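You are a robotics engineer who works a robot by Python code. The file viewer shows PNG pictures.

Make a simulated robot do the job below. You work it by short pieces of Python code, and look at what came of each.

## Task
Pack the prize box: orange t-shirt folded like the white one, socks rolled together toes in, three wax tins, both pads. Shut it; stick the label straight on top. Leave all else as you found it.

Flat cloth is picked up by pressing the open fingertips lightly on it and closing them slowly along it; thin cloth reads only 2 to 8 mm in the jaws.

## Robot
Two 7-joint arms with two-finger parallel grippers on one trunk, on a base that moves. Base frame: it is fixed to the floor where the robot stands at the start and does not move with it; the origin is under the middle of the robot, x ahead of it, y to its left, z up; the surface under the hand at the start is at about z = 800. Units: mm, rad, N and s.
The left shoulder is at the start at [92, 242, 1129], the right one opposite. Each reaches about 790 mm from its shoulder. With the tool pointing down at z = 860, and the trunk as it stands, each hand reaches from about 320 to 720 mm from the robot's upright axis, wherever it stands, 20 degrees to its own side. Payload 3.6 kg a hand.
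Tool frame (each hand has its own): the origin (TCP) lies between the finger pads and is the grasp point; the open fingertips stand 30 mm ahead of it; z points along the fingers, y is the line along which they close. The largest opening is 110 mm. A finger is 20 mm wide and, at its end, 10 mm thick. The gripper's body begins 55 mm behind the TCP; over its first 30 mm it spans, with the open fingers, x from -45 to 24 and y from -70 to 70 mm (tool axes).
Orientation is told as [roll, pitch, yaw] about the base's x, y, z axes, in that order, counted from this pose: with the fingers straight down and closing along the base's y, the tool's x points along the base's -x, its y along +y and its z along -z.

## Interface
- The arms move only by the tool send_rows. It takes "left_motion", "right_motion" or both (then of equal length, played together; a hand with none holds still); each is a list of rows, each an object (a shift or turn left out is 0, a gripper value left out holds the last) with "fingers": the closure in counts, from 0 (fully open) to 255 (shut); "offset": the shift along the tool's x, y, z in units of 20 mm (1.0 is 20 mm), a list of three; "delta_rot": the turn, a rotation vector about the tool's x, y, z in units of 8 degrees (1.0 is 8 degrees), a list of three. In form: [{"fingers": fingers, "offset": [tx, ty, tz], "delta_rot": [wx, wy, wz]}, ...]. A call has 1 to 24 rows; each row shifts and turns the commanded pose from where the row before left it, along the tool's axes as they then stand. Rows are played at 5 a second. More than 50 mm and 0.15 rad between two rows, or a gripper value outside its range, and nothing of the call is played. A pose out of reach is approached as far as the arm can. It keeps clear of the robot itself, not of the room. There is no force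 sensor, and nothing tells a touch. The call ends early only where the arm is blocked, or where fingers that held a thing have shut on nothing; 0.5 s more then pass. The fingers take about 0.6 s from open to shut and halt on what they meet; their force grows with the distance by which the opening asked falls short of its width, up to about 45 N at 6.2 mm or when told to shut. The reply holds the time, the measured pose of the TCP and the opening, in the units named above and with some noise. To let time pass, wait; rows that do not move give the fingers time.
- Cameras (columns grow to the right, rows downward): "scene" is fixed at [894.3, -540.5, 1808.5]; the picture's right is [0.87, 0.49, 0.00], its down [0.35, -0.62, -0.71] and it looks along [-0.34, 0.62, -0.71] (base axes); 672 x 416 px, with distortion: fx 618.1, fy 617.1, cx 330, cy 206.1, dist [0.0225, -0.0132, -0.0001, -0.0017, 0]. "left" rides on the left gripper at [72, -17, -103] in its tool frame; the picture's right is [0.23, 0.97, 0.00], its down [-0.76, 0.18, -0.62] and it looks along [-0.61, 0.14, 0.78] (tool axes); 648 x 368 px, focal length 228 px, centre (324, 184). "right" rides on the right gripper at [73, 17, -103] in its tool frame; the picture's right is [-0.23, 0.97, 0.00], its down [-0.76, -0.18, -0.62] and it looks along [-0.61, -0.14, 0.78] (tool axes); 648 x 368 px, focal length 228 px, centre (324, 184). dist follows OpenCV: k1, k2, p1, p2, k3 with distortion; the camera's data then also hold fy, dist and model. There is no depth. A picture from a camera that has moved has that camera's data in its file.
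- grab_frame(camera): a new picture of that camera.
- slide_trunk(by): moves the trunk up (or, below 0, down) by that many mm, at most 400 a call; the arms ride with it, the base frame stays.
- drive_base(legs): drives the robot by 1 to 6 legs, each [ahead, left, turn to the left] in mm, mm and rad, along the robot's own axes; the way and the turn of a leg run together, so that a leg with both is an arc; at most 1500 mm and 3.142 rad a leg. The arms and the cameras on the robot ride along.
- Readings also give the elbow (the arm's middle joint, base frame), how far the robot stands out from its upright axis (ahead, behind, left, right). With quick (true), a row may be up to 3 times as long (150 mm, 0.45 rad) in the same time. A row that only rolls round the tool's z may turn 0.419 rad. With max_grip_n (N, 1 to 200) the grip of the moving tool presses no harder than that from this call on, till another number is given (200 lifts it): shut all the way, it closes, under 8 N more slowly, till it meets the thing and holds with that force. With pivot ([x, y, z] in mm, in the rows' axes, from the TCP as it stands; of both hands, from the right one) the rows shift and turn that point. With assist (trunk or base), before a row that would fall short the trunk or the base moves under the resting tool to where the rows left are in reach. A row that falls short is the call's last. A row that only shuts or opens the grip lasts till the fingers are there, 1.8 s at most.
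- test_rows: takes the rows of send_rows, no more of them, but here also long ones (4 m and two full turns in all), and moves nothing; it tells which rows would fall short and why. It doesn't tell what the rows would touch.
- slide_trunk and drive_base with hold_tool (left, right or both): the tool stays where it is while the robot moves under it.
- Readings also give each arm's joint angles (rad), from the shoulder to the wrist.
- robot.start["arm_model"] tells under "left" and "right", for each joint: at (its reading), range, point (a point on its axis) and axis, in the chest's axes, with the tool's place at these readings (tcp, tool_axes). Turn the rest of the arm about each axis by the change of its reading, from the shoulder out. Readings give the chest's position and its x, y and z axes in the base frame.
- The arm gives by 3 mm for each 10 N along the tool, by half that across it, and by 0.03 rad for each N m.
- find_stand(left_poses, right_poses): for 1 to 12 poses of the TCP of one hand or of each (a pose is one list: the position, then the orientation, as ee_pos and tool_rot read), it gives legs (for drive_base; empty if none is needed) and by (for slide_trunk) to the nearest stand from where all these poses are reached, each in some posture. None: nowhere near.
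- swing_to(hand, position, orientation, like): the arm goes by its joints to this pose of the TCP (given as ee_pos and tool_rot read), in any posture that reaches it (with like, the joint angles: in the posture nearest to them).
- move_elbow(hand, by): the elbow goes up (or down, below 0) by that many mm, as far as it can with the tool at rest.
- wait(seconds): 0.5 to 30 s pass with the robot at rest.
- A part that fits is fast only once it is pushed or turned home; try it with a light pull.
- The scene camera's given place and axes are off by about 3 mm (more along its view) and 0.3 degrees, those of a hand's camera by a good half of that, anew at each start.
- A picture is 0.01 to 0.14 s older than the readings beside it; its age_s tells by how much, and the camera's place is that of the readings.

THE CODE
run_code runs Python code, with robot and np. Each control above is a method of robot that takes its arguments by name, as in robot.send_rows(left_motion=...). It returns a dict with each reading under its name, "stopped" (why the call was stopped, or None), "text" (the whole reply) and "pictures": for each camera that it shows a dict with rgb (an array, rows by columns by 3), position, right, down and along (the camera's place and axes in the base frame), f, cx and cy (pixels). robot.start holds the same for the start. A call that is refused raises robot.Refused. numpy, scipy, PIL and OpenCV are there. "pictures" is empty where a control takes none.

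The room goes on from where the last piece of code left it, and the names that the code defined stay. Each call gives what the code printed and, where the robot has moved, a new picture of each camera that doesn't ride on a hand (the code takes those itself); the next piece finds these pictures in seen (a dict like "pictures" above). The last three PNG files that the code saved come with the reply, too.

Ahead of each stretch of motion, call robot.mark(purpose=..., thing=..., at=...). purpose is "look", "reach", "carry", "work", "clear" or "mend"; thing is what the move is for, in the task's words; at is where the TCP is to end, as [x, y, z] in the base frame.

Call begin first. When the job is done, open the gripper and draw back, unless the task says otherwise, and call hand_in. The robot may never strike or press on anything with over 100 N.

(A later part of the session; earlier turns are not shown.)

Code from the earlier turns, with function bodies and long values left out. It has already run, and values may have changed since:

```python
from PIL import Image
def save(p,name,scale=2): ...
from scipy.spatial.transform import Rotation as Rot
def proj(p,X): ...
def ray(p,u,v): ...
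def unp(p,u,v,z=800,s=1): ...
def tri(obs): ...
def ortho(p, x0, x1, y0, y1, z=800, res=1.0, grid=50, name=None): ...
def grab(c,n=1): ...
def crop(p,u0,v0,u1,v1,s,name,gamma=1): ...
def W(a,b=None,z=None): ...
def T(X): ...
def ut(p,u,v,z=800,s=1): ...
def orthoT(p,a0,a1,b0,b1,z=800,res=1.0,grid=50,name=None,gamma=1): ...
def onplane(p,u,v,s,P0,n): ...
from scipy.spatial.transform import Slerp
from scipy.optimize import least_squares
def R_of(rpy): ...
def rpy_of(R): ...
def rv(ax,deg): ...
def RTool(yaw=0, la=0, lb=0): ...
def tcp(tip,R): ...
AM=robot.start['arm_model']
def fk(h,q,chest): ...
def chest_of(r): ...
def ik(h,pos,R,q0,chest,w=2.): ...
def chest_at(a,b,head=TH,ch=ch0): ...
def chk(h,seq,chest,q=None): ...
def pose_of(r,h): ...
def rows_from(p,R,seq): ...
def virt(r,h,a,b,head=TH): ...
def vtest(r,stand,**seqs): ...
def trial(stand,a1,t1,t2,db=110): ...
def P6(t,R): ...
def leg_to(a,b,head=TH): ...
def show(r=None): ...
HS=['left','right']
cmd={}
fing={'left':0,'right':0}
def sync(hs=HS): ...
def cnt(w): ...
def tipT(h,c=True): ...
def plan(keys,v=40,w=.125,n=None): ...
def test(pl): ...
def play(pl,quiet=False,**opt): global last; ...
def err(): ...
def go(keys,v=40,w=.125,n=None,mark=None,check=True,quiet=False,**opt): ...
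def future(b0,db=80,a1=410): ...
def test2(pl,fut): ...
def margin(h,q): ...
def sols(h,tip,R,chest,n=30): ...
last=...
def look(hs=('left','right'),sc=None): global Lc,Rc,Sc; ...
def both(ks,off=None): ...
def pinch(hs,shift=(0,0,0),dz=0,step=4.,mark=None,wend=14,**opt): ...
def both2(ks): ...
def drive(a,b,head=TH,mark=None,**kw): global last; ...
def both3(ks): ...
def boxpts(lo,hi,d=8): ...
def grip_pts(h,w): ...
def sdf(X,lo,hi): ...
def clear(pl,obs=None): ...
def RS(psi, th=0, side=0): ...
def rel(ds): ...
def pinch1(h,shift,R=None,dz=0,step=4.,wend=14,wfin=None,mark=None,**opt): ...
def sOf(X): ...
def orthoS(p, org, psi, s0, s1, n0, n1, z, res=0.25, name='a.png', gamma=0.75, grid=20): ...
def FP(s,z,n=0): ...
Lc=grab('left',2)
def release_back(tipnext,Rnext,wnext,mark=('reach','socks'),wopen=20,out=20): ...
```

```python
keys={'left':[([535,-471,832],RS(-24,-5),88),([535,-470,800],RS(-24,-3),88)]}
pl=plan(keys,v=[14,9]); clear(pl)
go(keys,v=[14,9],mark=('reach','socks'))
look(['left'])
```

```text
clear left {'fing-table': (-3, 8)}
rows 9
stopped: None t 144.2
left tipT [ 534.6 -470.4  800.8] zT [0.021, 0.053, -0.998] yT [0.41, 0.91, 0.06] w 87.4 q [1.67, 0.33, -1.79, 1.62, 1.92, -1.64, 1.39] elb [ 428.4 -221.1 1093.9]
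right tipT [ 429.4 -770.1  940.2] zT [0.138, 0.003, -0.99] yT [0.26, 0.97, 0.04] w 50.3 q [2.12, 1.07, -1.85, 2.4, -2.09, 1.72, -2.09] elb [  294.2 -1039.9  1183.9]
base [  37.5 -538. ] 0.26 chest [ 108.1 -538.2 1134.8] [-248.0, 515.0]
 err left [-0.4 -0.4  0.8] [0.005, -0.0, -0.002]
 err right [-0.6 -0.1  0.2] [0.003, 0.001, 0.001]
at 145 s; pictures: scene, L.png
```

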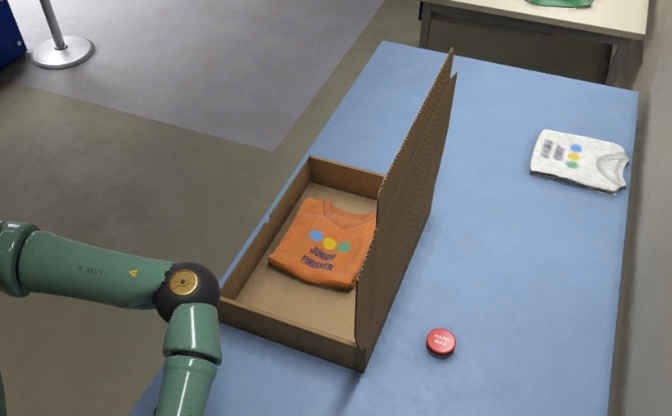

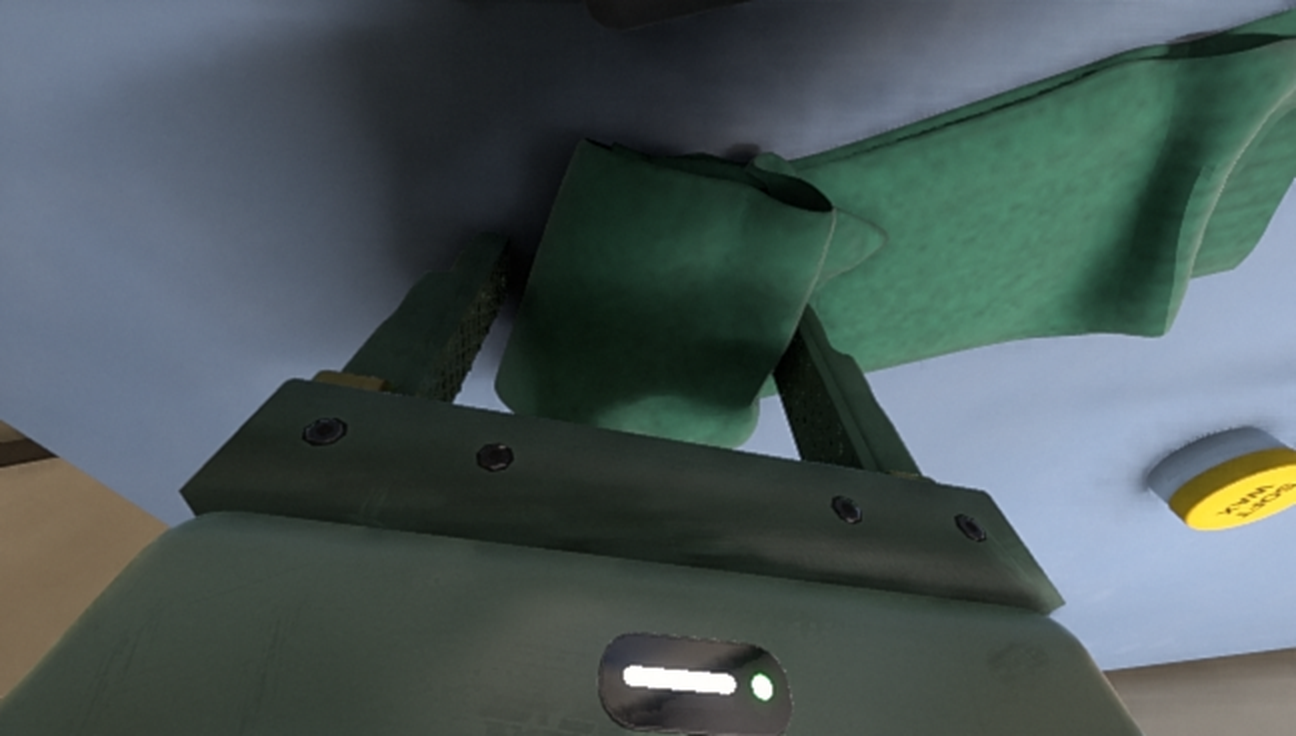

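```python
def gather(w1,th1,psi,psi1=None,dz=-.5,step=4.5,mark=('work','socks')):
    h='left'; t0=tipT(h); R0=cmd[h][1]; w0=110*(1-fing[h]/255); psi1=psi if psi1 is None else psi1
    front=t0+T(R0[:,1])*(w0/2+3)+[0,0,dz]
    n=int(np.ceil((w0-w1)/step)); s=[]; sl=Slerp([0,1],Rot.from_matrix([R0,RS(psi1,th1)]))
    for i in range(1,n+1):
        u=i/n; w=w0+(w1-w0)*u; R=sl(u**1.7).as_matrix()
        s.append((tcp(front-T(R[:,1])*(w/2+3),R),R,cnt(w)))
    s.append(s[-1])
    robot.mark(purpose=mark[0],thing=mark[1],at=[round(float(x),1) for x in s[-1][0]])
    return play({h:s})
gather(26,-7,-24,-18)
look(['left']); crop(Lc,220,20,460,220,5,'a.png',.65)
```

```text
rows 15
stopped: None t 147.7
left tipT [ 548.5 -443.1  801.4] zT [0.042, 0.119, -0.992] yT [0.31, 0.94, 0.13] w 24.8 q [1.7, 0.36, -1.82, 1.6, 1.92, -1.67, 1.47] elb [ 427.3 -213.9 1101. ]
right tipT [ 429.3 -770.2  940. ] zT [0.136, 0.005, -0.991] yT [0.26, 0.97, 0.04] w 50.3 q [2.12, 1.07, -1.85, 2.4, -2.09, 1.72, -2.09] elb [  294.2 -1039.9  1183.9]
base [  37.5 -538. ] 0.26 chest [ 108.1 -538.4 1134.7] [-248.0, 515.0]
 err left [-0.6 -0.9  1.4] [0.003, -0.003, -0.007]
 err right [-0.7 -0.2 -0. ] [0.004, 0.003, 0.001]
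at 148 s; pictures: scene, L.png, a.png
```

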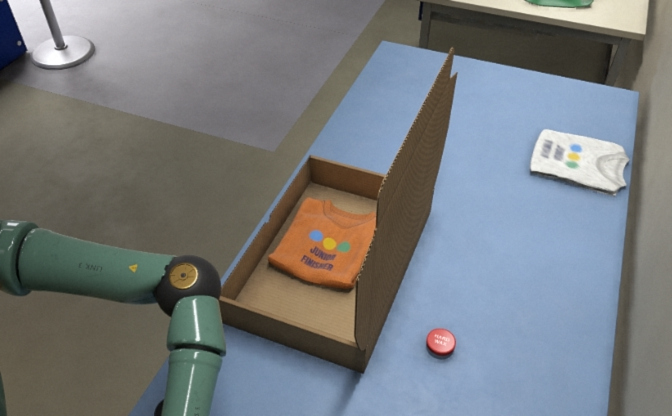

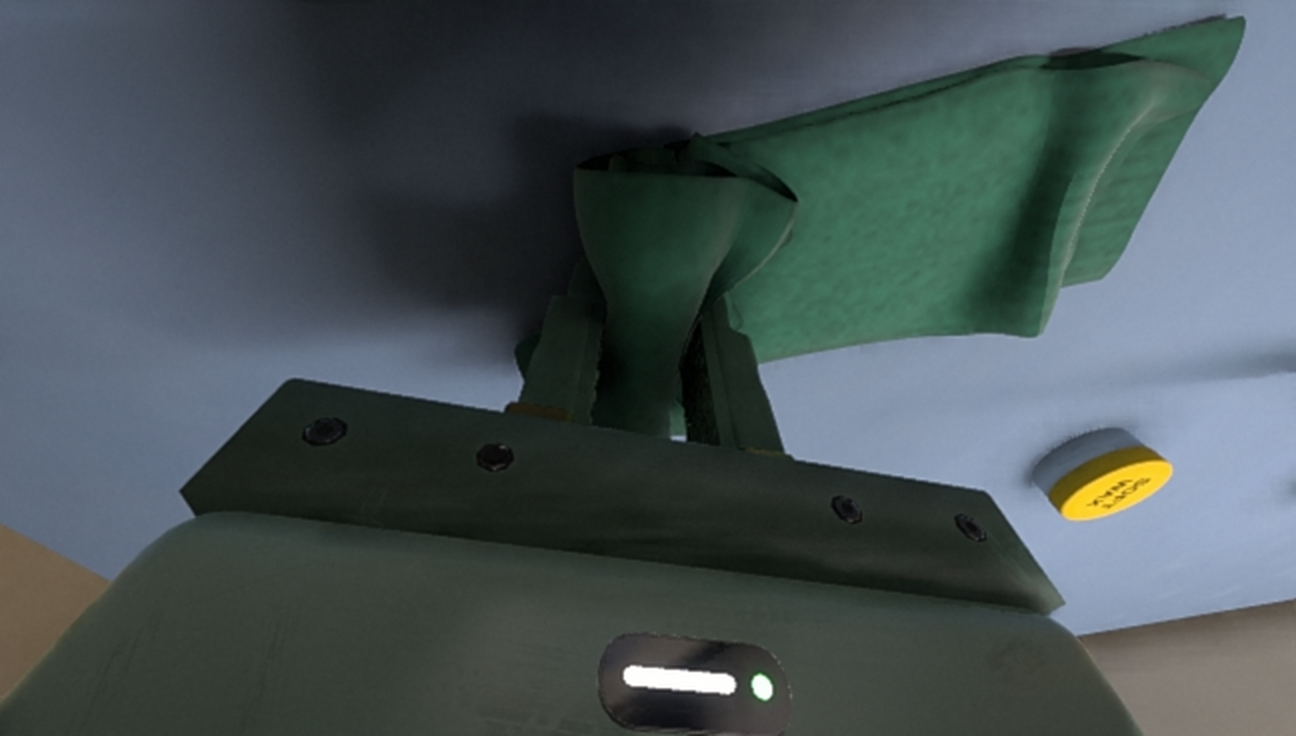

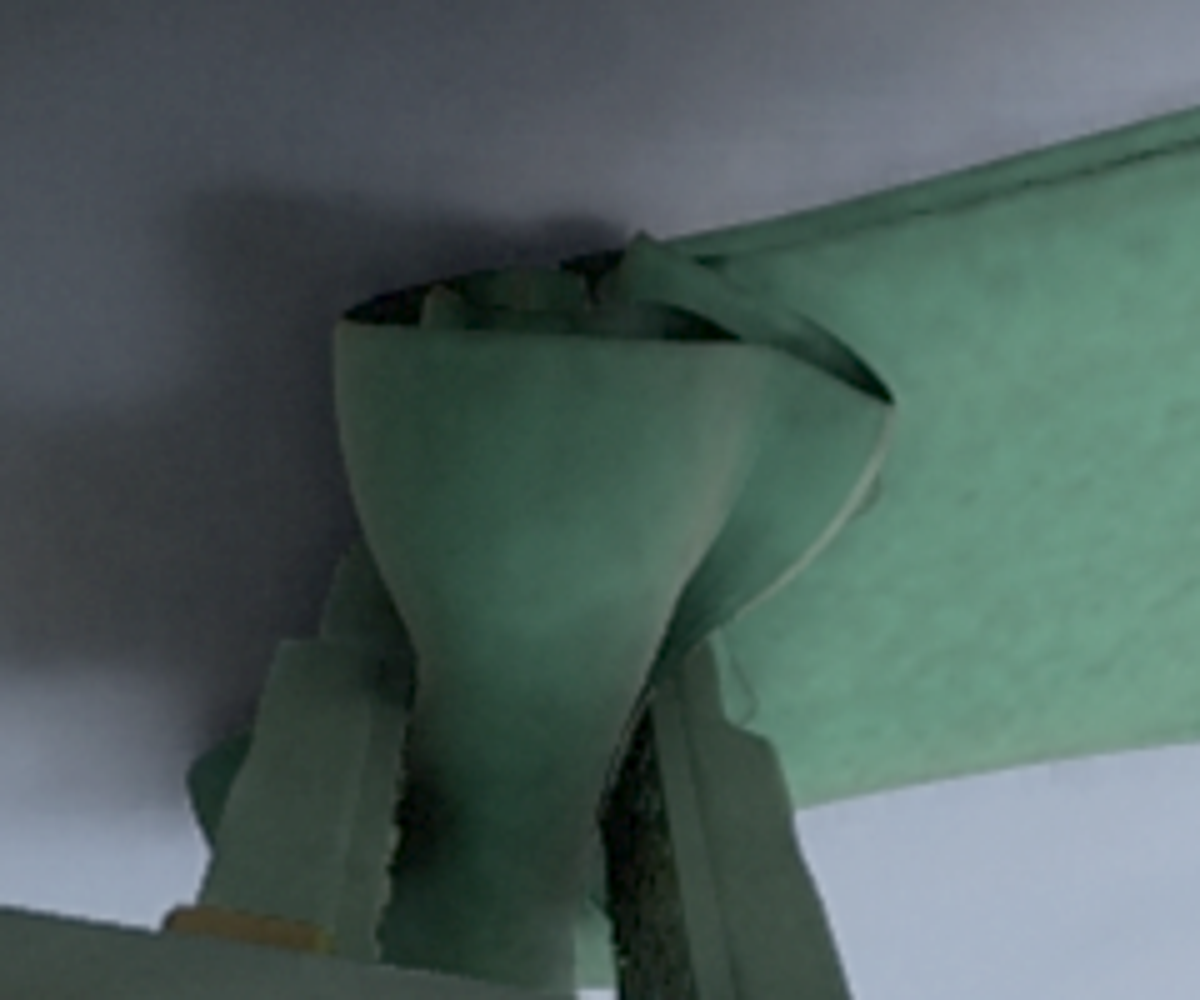

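```python
yT=T(cmd['left'][1][:,1]); t=tipT('left')
robot.mark(purpose='work',thing='socks',at=tcp([545,-412,824],RS(2,55)).round(1).tolist())
R=cmd['left'][1]
play({'left':[(tcp(t+yT*3,R),R,cnt(19)),(tcp(t+yT*6,R),R,255),(tcp(t+yT*6,R),R,255)]},quiet=True); print(last['left_width'])
ks=[([549,-434,818],RS(-13,12)),([547,-425,829],RS(-5,36)),([545,-411,824],RS(2,55))]
pl=plan({'left':ks},v=10); clear(pl)
if go({'left':ks},v=10):
    Lc=grab('left',2); crop(Lc,180,0,460,220,4,'b.png',.65); Rc=grab('right',2); crop(Rc,520,0,648,100,8,'c.png',.6)
```

```text
12.6
 clear left {'fing-table': (3, 0), 'body-table': (15, 11)}
rows 12
stopped: None t 152.2
left tipT [ 544.9 -411.   823.8] zT [0.03, -0.82, -0.572] yT [-0.02, 0.57, -0.82] w 11.2 q [1.14, 0.9, -1.26, 1.63, 2.36, -1.02, 0.59] elb [ 305.9  -69.4 1010.9]
right tipT [ 429.6 -769.9  940.1] zT [0.136, 0.004, -0.991] yT [0.26, 0.97, 0.04] w 50.3 q [2.12, 1.07, -1.85, 2.4, -2.09, 1.72, -2.09] elb [  294.2 -1039.9  1183.9]
base [  37.5 -538. ] 0.26 chest [ 108.4 -537.9 1134.7] [-248.0, 515.0]
 err left [-0.1 -0.  -0.2] [-0.002, -0.001, 0.001]
 err right [-0.4  0.1  0.1] [0.004, 0.003, 0.001]
at 153 s; pictures: scene, b.png, c.png
```

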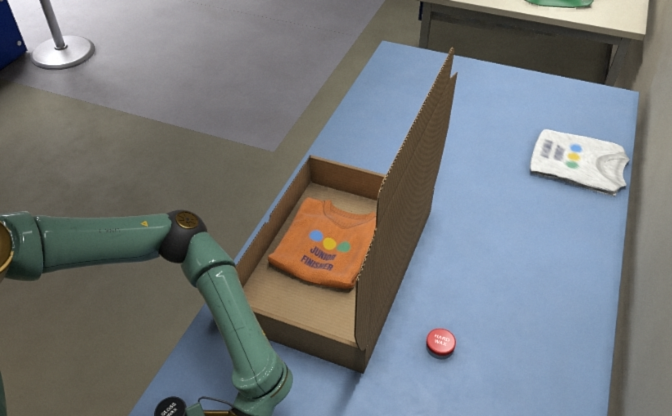

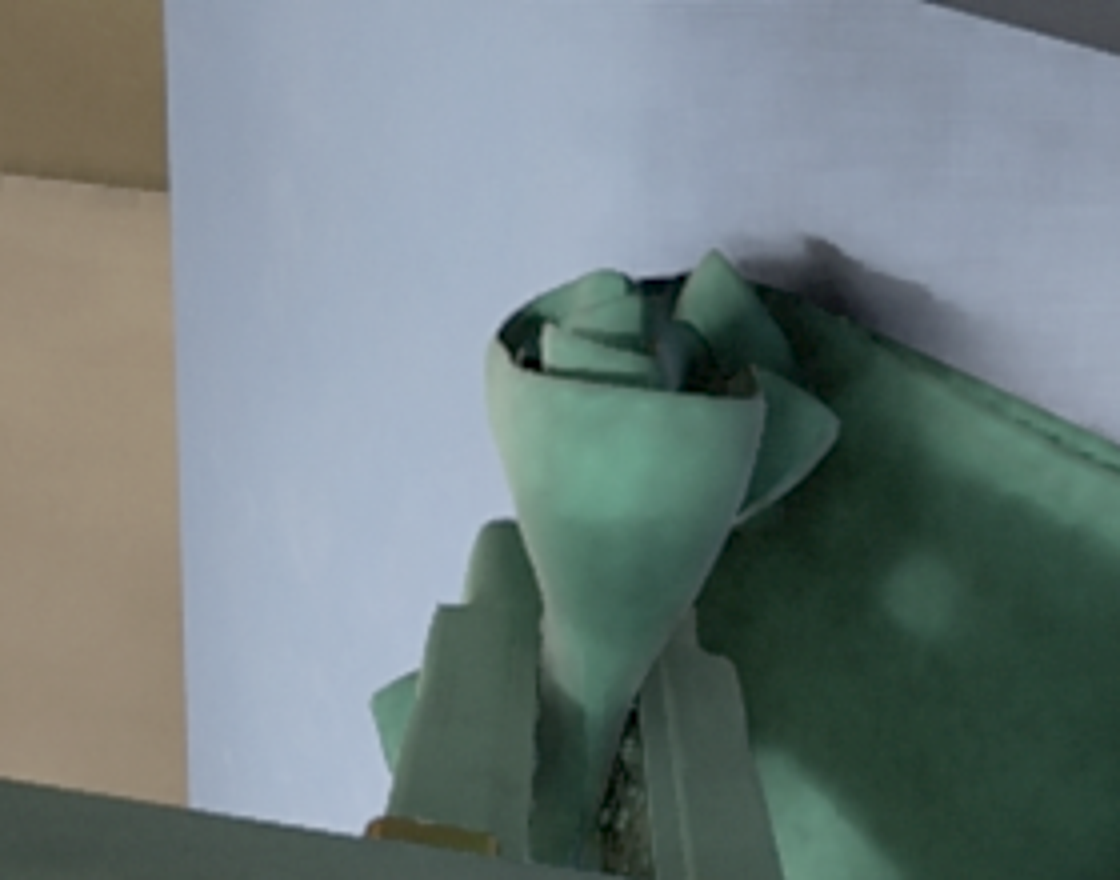

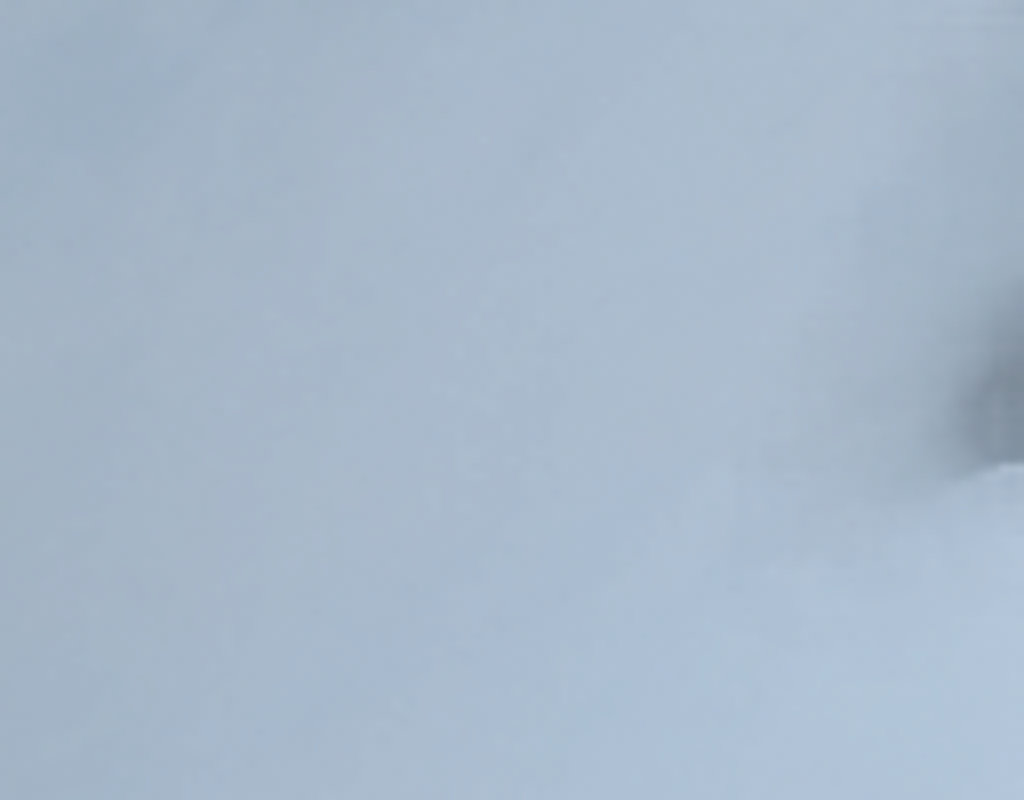

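```python
R=RS(4,58); y=T(R[:,1]); t=np.array([544,-396,828.])
ks=[(t,R),(t-y*8+[0,4,0],R,27),(t-y*9+[0,28,3],R,29),(t-y*9+[0,52,16],RS(4,54),32),([544,-372,885],RS(4,22),50),([544,-398,880],RS(4,-10),56)]
pl=plan({'left':ks},v=[9,7,11,15,25,25]); clear(pl)
if go({'left':ks},v=[9,7,11,15,25,25],mark=('work','socks')):
    look(['left']); orthoT(Lc,460,640,-500,-240,z=818,res=.25,grid=20,name='a.png',gamma=.7); crop(Lc,200,0,460,200,4,'b.png',.7)
```

```text
clear left {'fing-table': (15, 3), 'body-table': (13, 1)}
rows 18
stopped: None t 160.0
left tipT [ 544.3 -398.5  880.2] zT [-0.014, 0.173, -0.985] yT [-0.07, 0.98, 0.17] w 57.5 q [1.85, 0.46, -1.79, 1.68, 2.18, -1.88, 1.88] elb [ 418.1 -182.6 1150.1]
right tipT [ 429.6 -770.   940.1] zT [0.136, 0.004, -0.991] yT [0.26, 0.97, 0.04] w 50.3 q [2.12, 1.07, -1.85, 2.4, -2.09, 1.72, -2.09] elb [  294.2 -1039.9  1183.9]
base [  37.5 -538. ] 0.26 chest [ 108.2 -538.1 1135.1] [-248.0, 515.0]
 err left [ 0.3 -0.5  0.2] [-0.001, 0.002, -0.0]
 err right [-0.4  0.   0.1] [0.004, 0.003, 0.001]
at 160 s; pictures: scene, L.png, a.png, b.png
```

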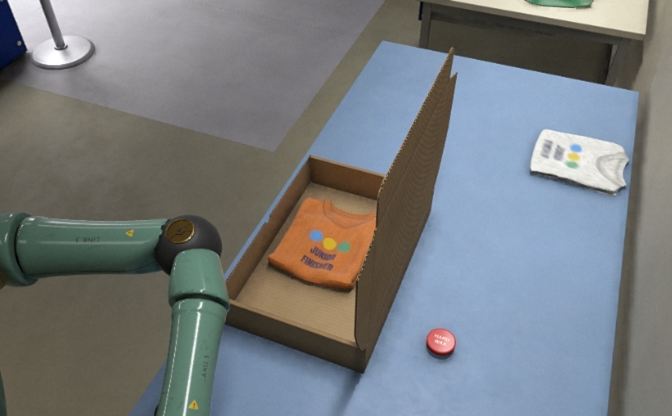

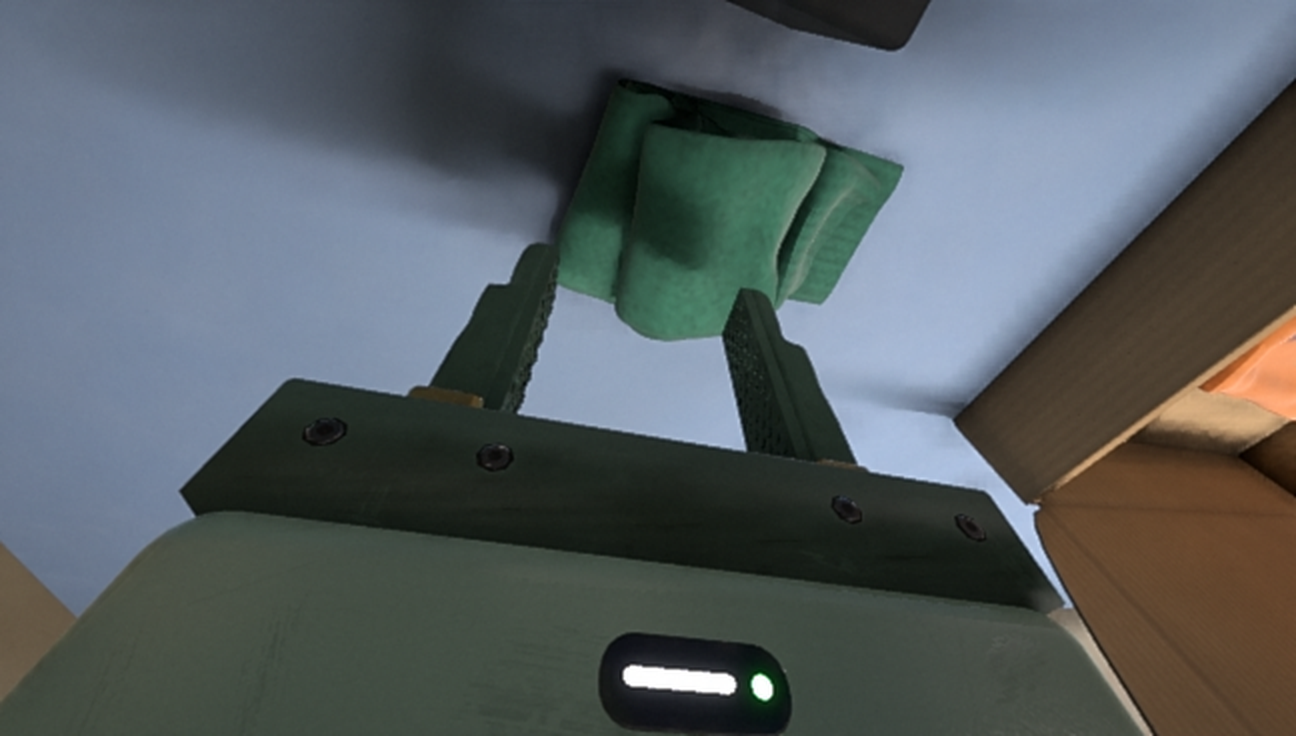

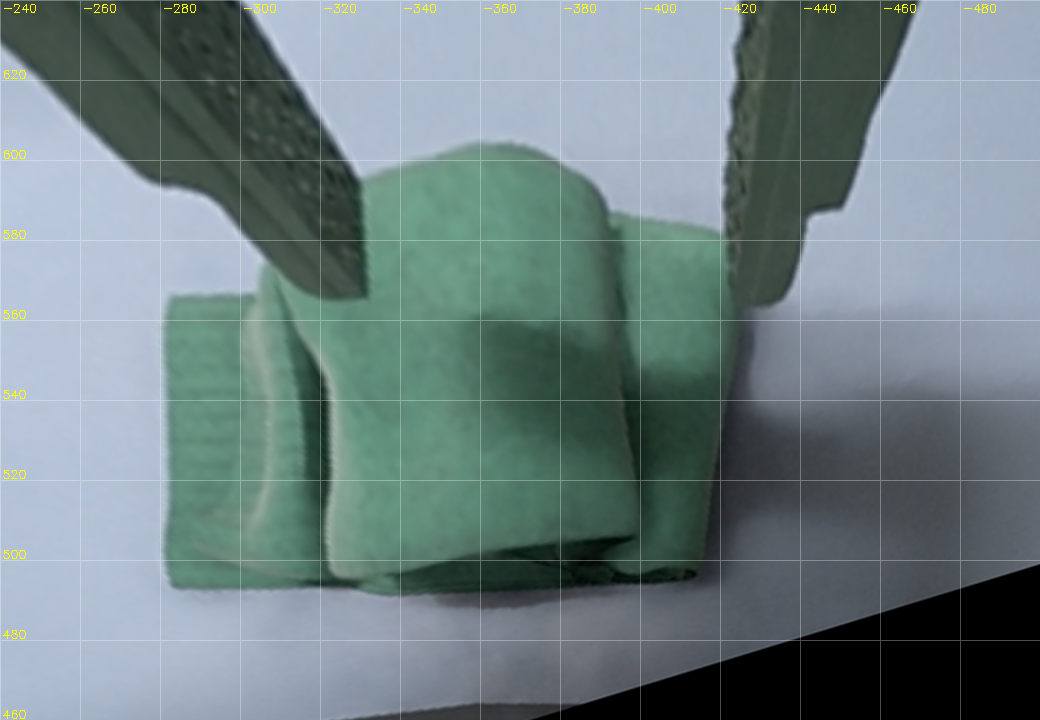

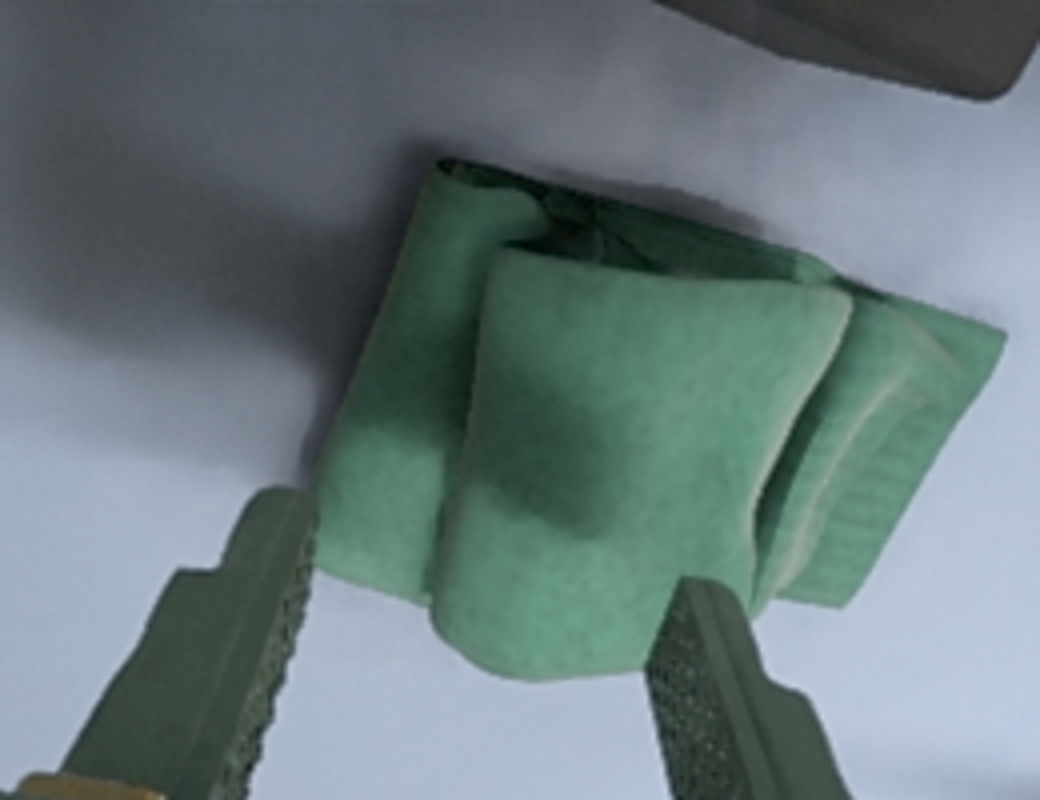

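```python
Lc=grab('left',16)
a=Lc['rgb'][28:98,295:455].astype(float); g=a[...,1]
g=np.clip(g/np.percentile(g,97),0,1)**.55
Image.fromarray((g*255).astype(np.uint8)).resize((160*8,70*8),Image.BICUBIC).save('a.png')
Sc=grab('scene',2); print(T(Lc['position']))
```

```text
[ 475.7 -443.4 1008. ]
at 160 s; pictures: a.png
```

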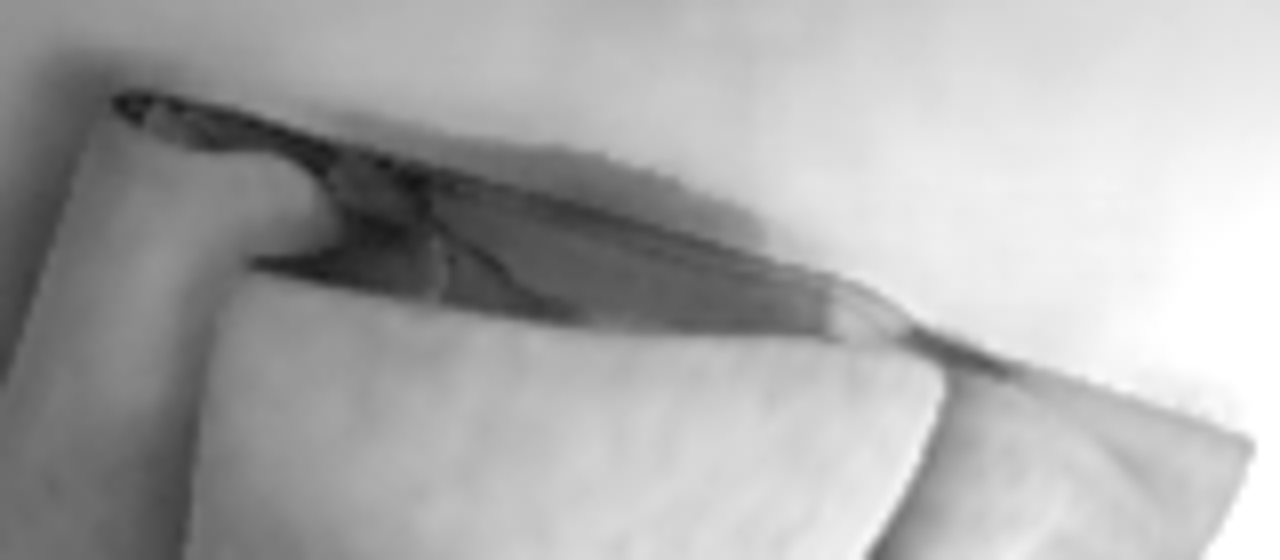

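```python
ch=chest_of(last)
for h in HS:
    P_,R_,pts=fk(h,last[h+'_joint angles'],ch); p,R=pose_of(last,h)
    print(h,P_-p,np.round(Rot.from_matrix(R_@R.T).as_rotvec(),4).tolist())
# straight wrist check
q=np.array(last['right_joint angles'])
for j6 in [0,.1]:
  for j5,j7 in [(-2.8,-2.9),(0,0),(1.5,0),(0,1.5),(2.8,2.9)]:
    q2=q.copy(); q2[4:]=[j5,j6,j7]; P_,R_,pts=fk('right',q2,ch); print(j6,j5,j7,T(P_),np.round(T(R_[:,2]),3).tolist(),np.round(T(R_[:,1]),2).tolist(),np.round(T((pts[5]-pts[3])/np.linalg.norm(pts[5]-pts[3])),3).tolist())
```

```text
left [0.2 0.1 0.9] [0.0006, -0.003, -0.0006]
right [-0.4 -0.5  0.1] [-0.0001, 0.0002, -0.0021]
0 -2.8 -2.9 [ 449.8 -589.  1138.4] [0.266, 0.958, -0.103] [-0.44, 0.03, -0.9] [0.361, 0.928, -0.09]
0 0 0 [ 449.8 -589.  1138.5] [0.266, 0.958, -0.103] [0.1, -0.13, -0.99] [0.362, 0.928, -0.089]
0 1.5 0 [ 449.9 -589.1 1138.5] [0.266, 0.958, -0.103] [-0.95, 0.24, -0.2] [0.362, 0.928, -0.09]
0 0 1.5 [ 449.8 -589.  1138.6] [0.266, 0.958, -0.103] [-0.95, 0.24, -0.2] [0.362, 0.928, -0.089]
0 2.8 2.9 [ 449.8 -589.  1138.4] [0.266, 0.958, -0.103] [0.61, -0.25, -0.75] [0.362, 0.928, -0.09]
0.1 -2.8 -2.9 [ 464.9 -594.4 1134.8] [0.346, 0.93, -0.123] [-0.48, 0.06, -0.88] [0.361, 0.928, -0.09]
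0.1 0 0 [ 433.8 -585.5 1136.8] [0.182, 0.977, -0.112] [0.05, -0.12, -0.99] [0.362, 0.928, -0.089]
0.1 1.5 0 [ 447.3 -587.3 1154.7] [0.253, 0.967, -0.018] [-0.96, 0.25, -0.15] [0.362, 0.928, -0.09]
0.1 0 1.5 [ 433.8 -585.5 1136.8] [0.182, 0.977, -0.112] [-0.98, 0.17, -0.14] [0.362, 0.928, -0.089]
0.1 2.8 2.9 [ 464.1 -593.  1145.6] [0.341, 0.938, -0.066] [0.57, -0.26, -0.78] [0.362, 0.928, -0.09]
at 160 s; pictures: none, as the robot has not moved
```

```python
def chest_for(b,dz=0):
    c,C=chest_of(last); return c+W(0,b+538,dz),C
def straight(elev,z,chest,pref,q0=(1.2,.4,-1.,1.8),wa=.05):
    lo,hi=np.array(AM['right']['range']).T
    def f(x):
        P_,R_,pts=fk('right',np.r_[x,0,0,0],chest); u=T(R_[:,2]); t=T(P_+30*R_[:,2])
        return np.r_[(np.degrees(np.arcsin(u[2]))-elev)*10,t[2]-z,wa*(t[:2]-pref),.5*(x-q0)]
    s=least_squares(f,q0,bounds=(lo[:4]+.1,hi[:4]-.1)); q=np.r_[s.x,0,0,0]
    P_,R_,pts=fk('right',q,chest); u=T(R_[:,2])
    return q,T(P_+30*R_[:,2]),u,T(pts[3]),T(pts[5]),T(R_[:,1])
ch=chest_for(-330)
for pref in [(480,-200),(560,-330)]:
  for e,z in [(35,1150),(35,1200),(25,1170),(15,1170),(15,1120),(5,1100)]:
    q,t,u,el,wr,y=straight(e,z,ch,np.array(pref))
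    print(e,np.round(q[:4],2).tolist(),'tip',t,'az %.0f'%np.degrees(np.arctan2(u[1],u[0])),'elb',el,'wr',wr,'y',np.round(y,2).tolist())
```

```text
35 [0.76, 0.15, -0.91, 2.02] tip [ 480. -200. 1150.] az 69 elb [ 309.9 -594.6  877.6] wr [ 415.6 -368.2 1023.8] y [-0.62, 0.61, -0.5]
35 [0.98, 0.2, -0.93, 2.01] tip [ 480. -200. 1200.] az 77 elb [ 358.7 -609.3  923.2] wr [ 438.3 -375.2 1073.8] y [-0.49, 0.58, -0.65]
25 [1.15, 0.35, -1.08, 2.02] tip [ 480.1 -200.  1170. ] az 81 elb [ 380.8 -655.9  967. ] wr [ 448.7 -396.8 1077. ] y [-0.38, 0.44, -0.81]
15 [1.44, 0.47, -1.26, 2.02] tip [ 480.1 -200.  1170. ] az 85 elb [ 405.5 -687.3 1044.3] wr [ 460.2 -411.5 1113. ] y [-0.18, 0.27, -0.94]
15 [1.27, 0.46, -1.24, 2.02] tip [ 480.1 -200.  1120. ] az 82 elb [ 387.8 -685.4  998.8] wr [ 452.  -410.5 1063. ] y [-0.33, 0.29, -0.9]
5 [1.51, 0.52, -1.45, 2.02] tip [ 480.1 -199.9 1100. ] az 85 elb [ 404.1 -701.6 1061.6] wr [ 459.6 -418.1 1080.8] y [-0.2, 0.1, -0.97]
35 [0.68, 0.35, -0.64, 2.08] tip [ 560.1 -329.8 1150. ] az 53 elb [ 287.3 -661.5  877.1] wr [ 451.8 -473.8 1023.8] y [-0.4, 0.76, -0.52]
35 [0.89, 0.44, -0.7, 2.06] tip [ 560.1 -329.9 1200. ] az 61 elb [ 329.9 -688.9  922.6] wr [ 471.4 -486.7 1073.8] y [-0.28, 0.69, -0.66]
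25 [1.03, 0.63, -0.85, 2.07] tip [ 560.1 -329.8 1170. ] az 64 elb [ 335.6 -738.6  966.6] wr [ 474.2 -509.7 1077. ] y [-0.22, 0.53, -0.82]
15 [1.34, 0.79, -1.11, 2.07] tip [ 560.1 -329.9 1170. ] az 68 elb [ 349.2 -775.5 1044.1] wr [ 480.6 -526.9 1113. ] y [-0.09, 0.31, -0.95]
15 [1.13, 0.76, -1.04, 2.08] tip [ 560.1 -329.9 1120. ] az 66 elb [ 332.4 -768.4  998.6] wr [ 472.8 -523.5 1063. ] y [-0.23, 0.37, -0.9]
5 [1.43, 0.85, -1.33, 2.07] tip [ 560.1 -329.9 1100. ] az 68 elb [ 343.  -788.5 1061.6] wr [ 477.7 -532.9 1080.8] y [-0.16, 0.16, -0.97]
at 160 s; pictures: none, as the robot has not moved
```

```python
keys={'left':[([550,-335,880],RS(2,0),36),([550,-299,850],RS(2,7),31),([550,-299,802],RS(2,7),31)]}
lift=[([550,-315,900],RS(-10,0)),([548,-350,1050],RS(-50,-15)),([545,-400,1250],RS(-85,-40)),([540,-448,1500],RS(-100,-55))]
pl=plan(keys,v=[25,22,9]); clear(pl)
print(test2(pl,{'left':lift+[([470,-440,1330],RS(-100,-40)),([450,-430,1200],RS(-100,-20))]}))
```

```text
clear left {'fing-table': (-1, 11)}
every row is in reach
at 160 s; pictures: scene
```

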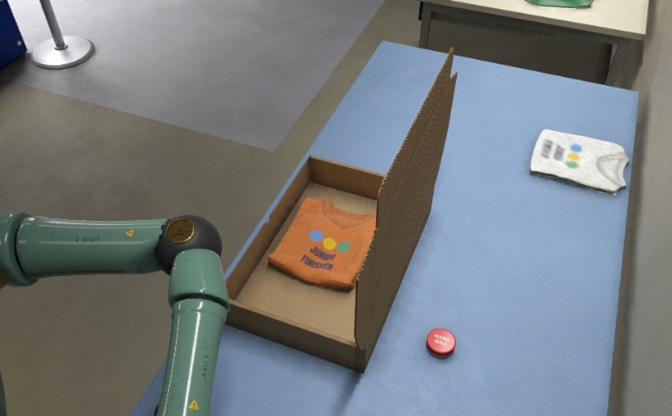

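```python
go(keys,v=[25,22,9],mark=('mend','socks'))
look(['left'])
```

```text
rows 12
stopped: None t 162.9
left tipT [ 549.5 -299.1  802.8] zT [0.004, -0.117, -0.993] yT [-0.03, 0.99, -0.12] w 29.2 q [1.55, 0.87, -1.61, 1.72, 1.92, -1.53, 1.33] elb [ 344.5  -77.  1081. ]
right tipT [ 429.5 -770.1  940. ] zT [0.136, 0.004, -0.991] yT [0.26, 0.97, 0.04] w 50.3 q [2.12, 1.07, -1.85, 2.4, -2.09, 1.72, -2.09] elb [  294.2 -1039.9  1183.9]
base [  37.5 -538. ] 0.26 chest [ 108.1 -538.2 1135.1] [-248.0, 515.0]
 err left [-0.5 -0.1  0.8] [0.005, 0.0, -0.003]
 err right [-0.5 -0.1 -0. ] [0.004, 0.003, 0.001]
at 163 s; pictures: scene, L.png
```

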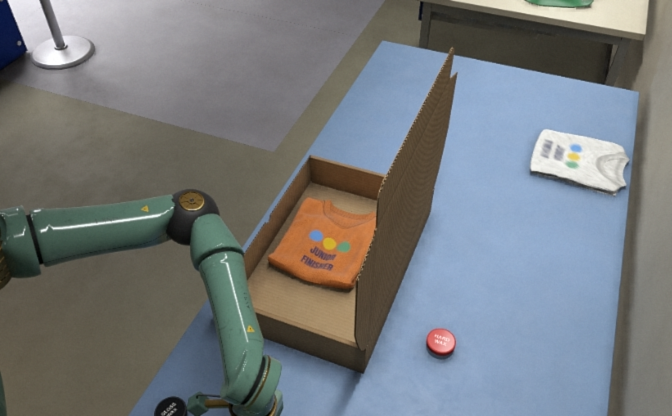

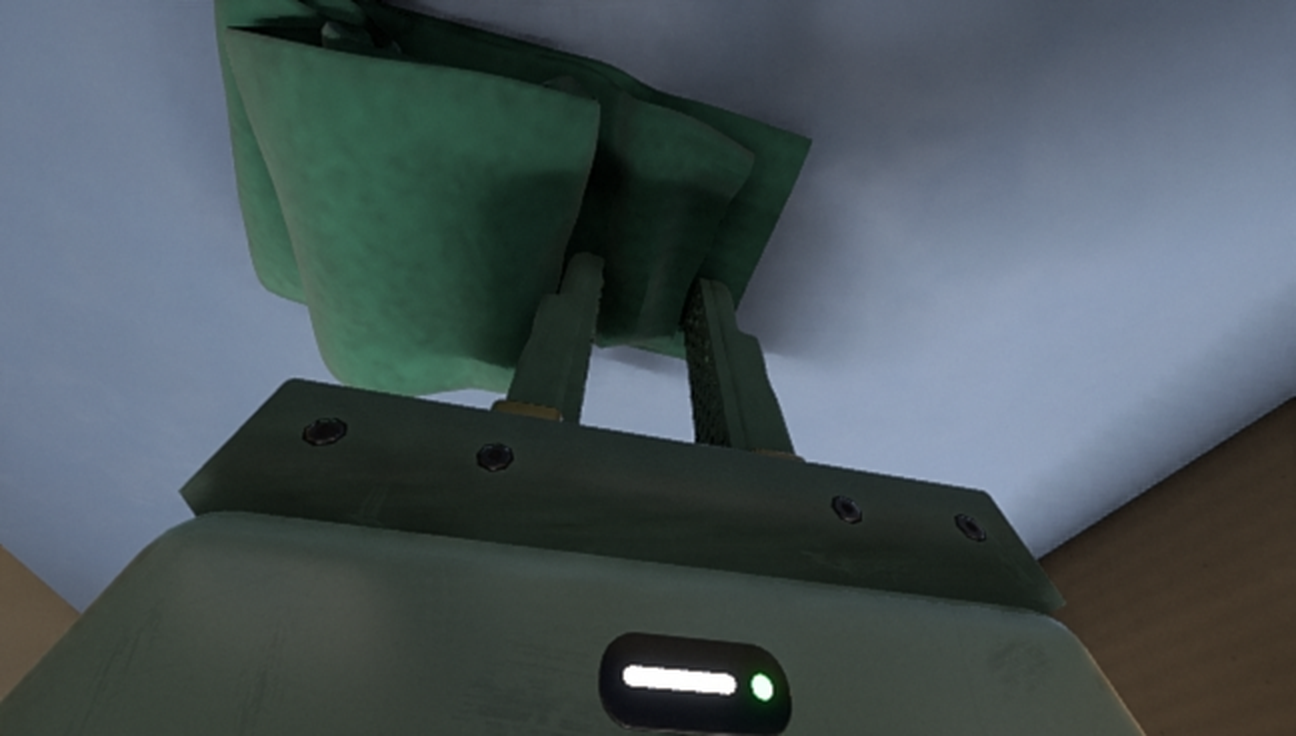

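```python
pinch1('left',np.array([0,-11,0.]),R=RS(2,2),dz=-3,wend=15,mark=('mend','socks'))
look(['left'])
```

```text
rows 8
stopped: None t 165.1
left tipT [ 550.2 -309.7  800.9] zT [-0.001, -0.033, -0.999] yT [-0.03, 1.0, -0.03] w 7.5 q [1.58, 0.8, -1.66, 1.71, 1.9, -1.6, 1.44] elb [ 360.7  -92.8 1082.9]
right tipT [ 429.3 -770.   940.2] zT [0.138, 0.004, -0.99] yT [0.26, 0.97, 0.04] w 50.3 q [2.12, 1.07, -1.85, 2.4, -2.09, 1.72, -2.09] elb [  294.2 -1039.9  1183.9]
base [  37.5 -538. ] 0.38 chest [ 107.5 -538.4 1135.3] [-248.0, 515.0]
 err left [0.2 0.3 1.9] [0.002, 0.002, -0.002]
 err right [-0.7 -0.   0.2] [0.004, 0.001, 0.001]
at 165 s; pictures: scene, L.png
```

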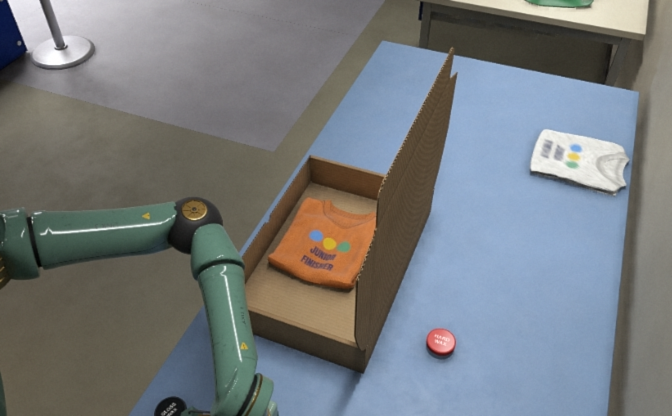

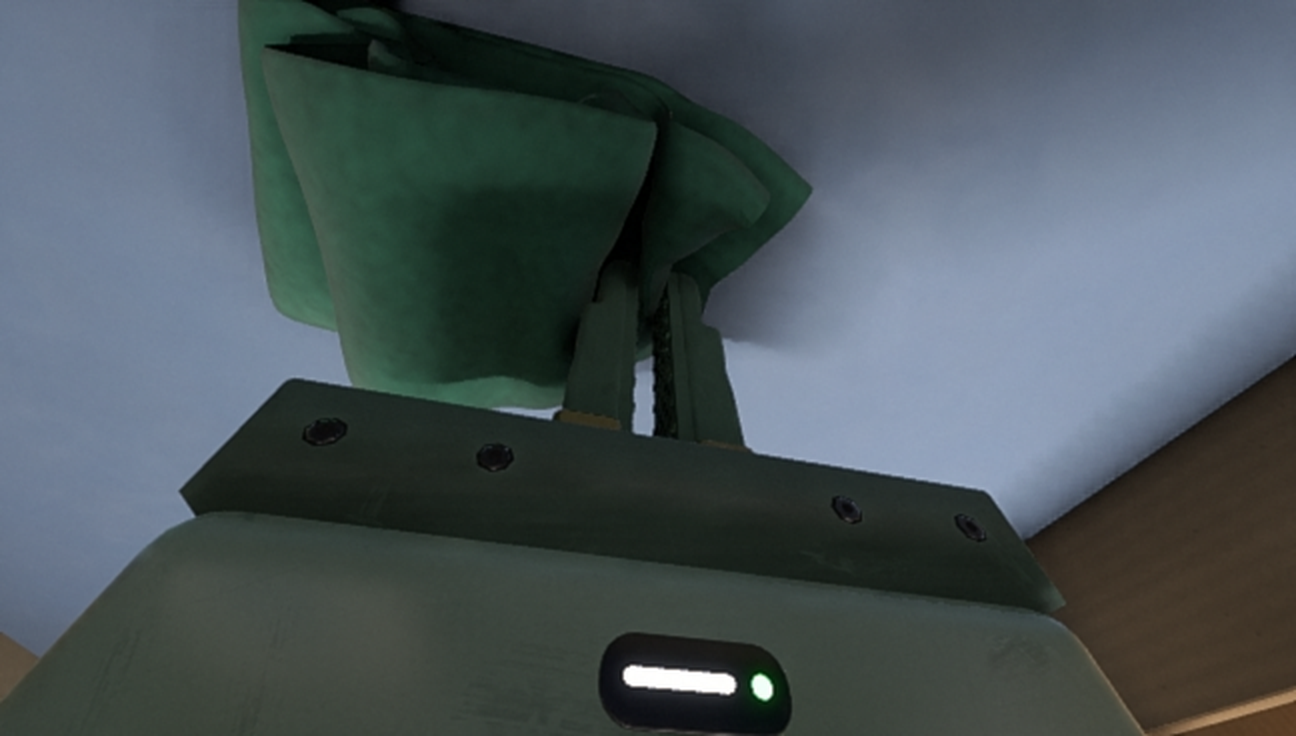

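```python
show()
look(['left'])
print(lift)
```

```text
stopped: None t 165.1
left tipT [ 550.2 -309.7  800.9] zT [-0.001, -0.033, -0.999] yT [-0.03, 1.0, -0.03] w 7.5 q [1.58, 0.8, -1.66, 1.71, 1.9, -1.6, 1.44] elb [ 360.7  -92.8 1082.9]
right tipT [ 429.3 -770.   940.2] zT [0.138, 0.004, -0.99] yT [0.26, 0.97, 0.04] w 50.3 q [2.12, 1.07, -1.85, 2.4, -2.09, 1.72, -2.09] elb [  294.2 -1039.9  1183.9]
base [  37.5 -538. ] 0.38 chest [ 107.5 -538.4 1135.3] [-248.0, 515.0]
[([550, -315, 900], array([[-1. ,  0.1,  0. ],
       [ 0.1,  1. ,  0. ],
       [ 0. ,  0. , -1. ]])), ([548, -350, 1050], array([[-0.7,  0.7,  0.2],
       [ 0.7,  0.7,  0.2],
       [ 0. ,  0.3, -1. ]])), ([545, -400, 1250], array([[-0.2,  0.7,  0.6],
       [ 1. ,  0.2,  0.1],
       [ 0. ,  0.6, -0.8]])), ([540, -448, 1500], array([[ 0.1,  0.6,  0.8],
       [ 1. , -0. , -0. ],
       [ 0. ,  0.8, -0.6]]))]
at 165 s; pictures: L.png
```

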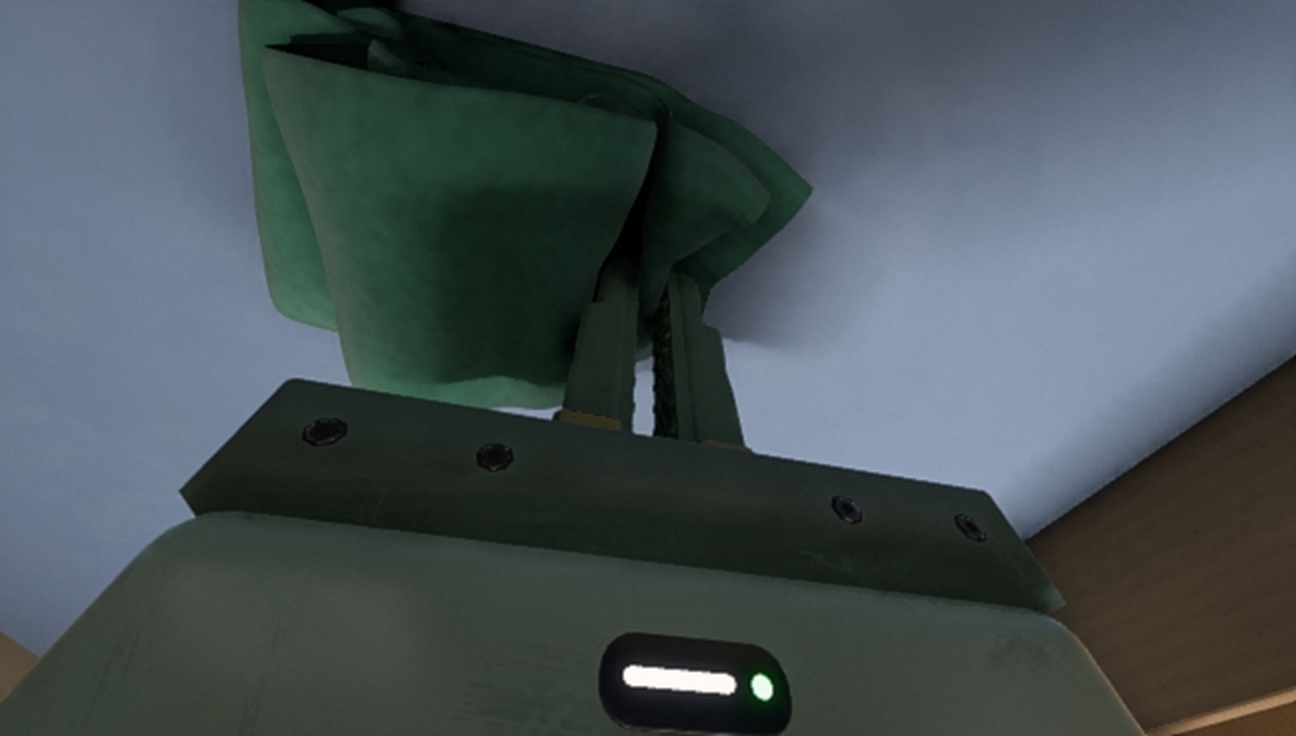

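```python
ok=go({'left':lift},v=42,mark=('mend','socks'))
look(['left','right'])
```

```text
rows 23
stopped: None t 170.4
left tipT [ 540.6 -450.3 1499.1] zT [0.803, -0.139, -0.579] yT [0.57, -0.1, 0.82] w 6.1 q [2.63, 0.14, -0.94, 0.93, 2.17, -2.46, -0.02] elb [ 316.1 -276.  1380.2]
right tipT [ 429.5 -770.2  940. ] zT [0.136, 0.004, -0.991] yT [0.26, 0.97, 0.04] w 50.3 q [2.12, 1.07, -1.85, 2.4, -2.09, 1.72, -2.09] elb [  294.2 -1039.9  1183.9]
base [  37.5 -538. ] 0.26 chest [ 108.  -538.5 1135.1] [-248.0, 515.0]
 err left [ 0.6 -2.3 -0.9] [0.003, 0.006, 0.002]
 err right [-0.5 -0.2 -0. ] [0.004, 0.003, 0.001]
at 171 s; pictures: scene, L.png, R.png
```

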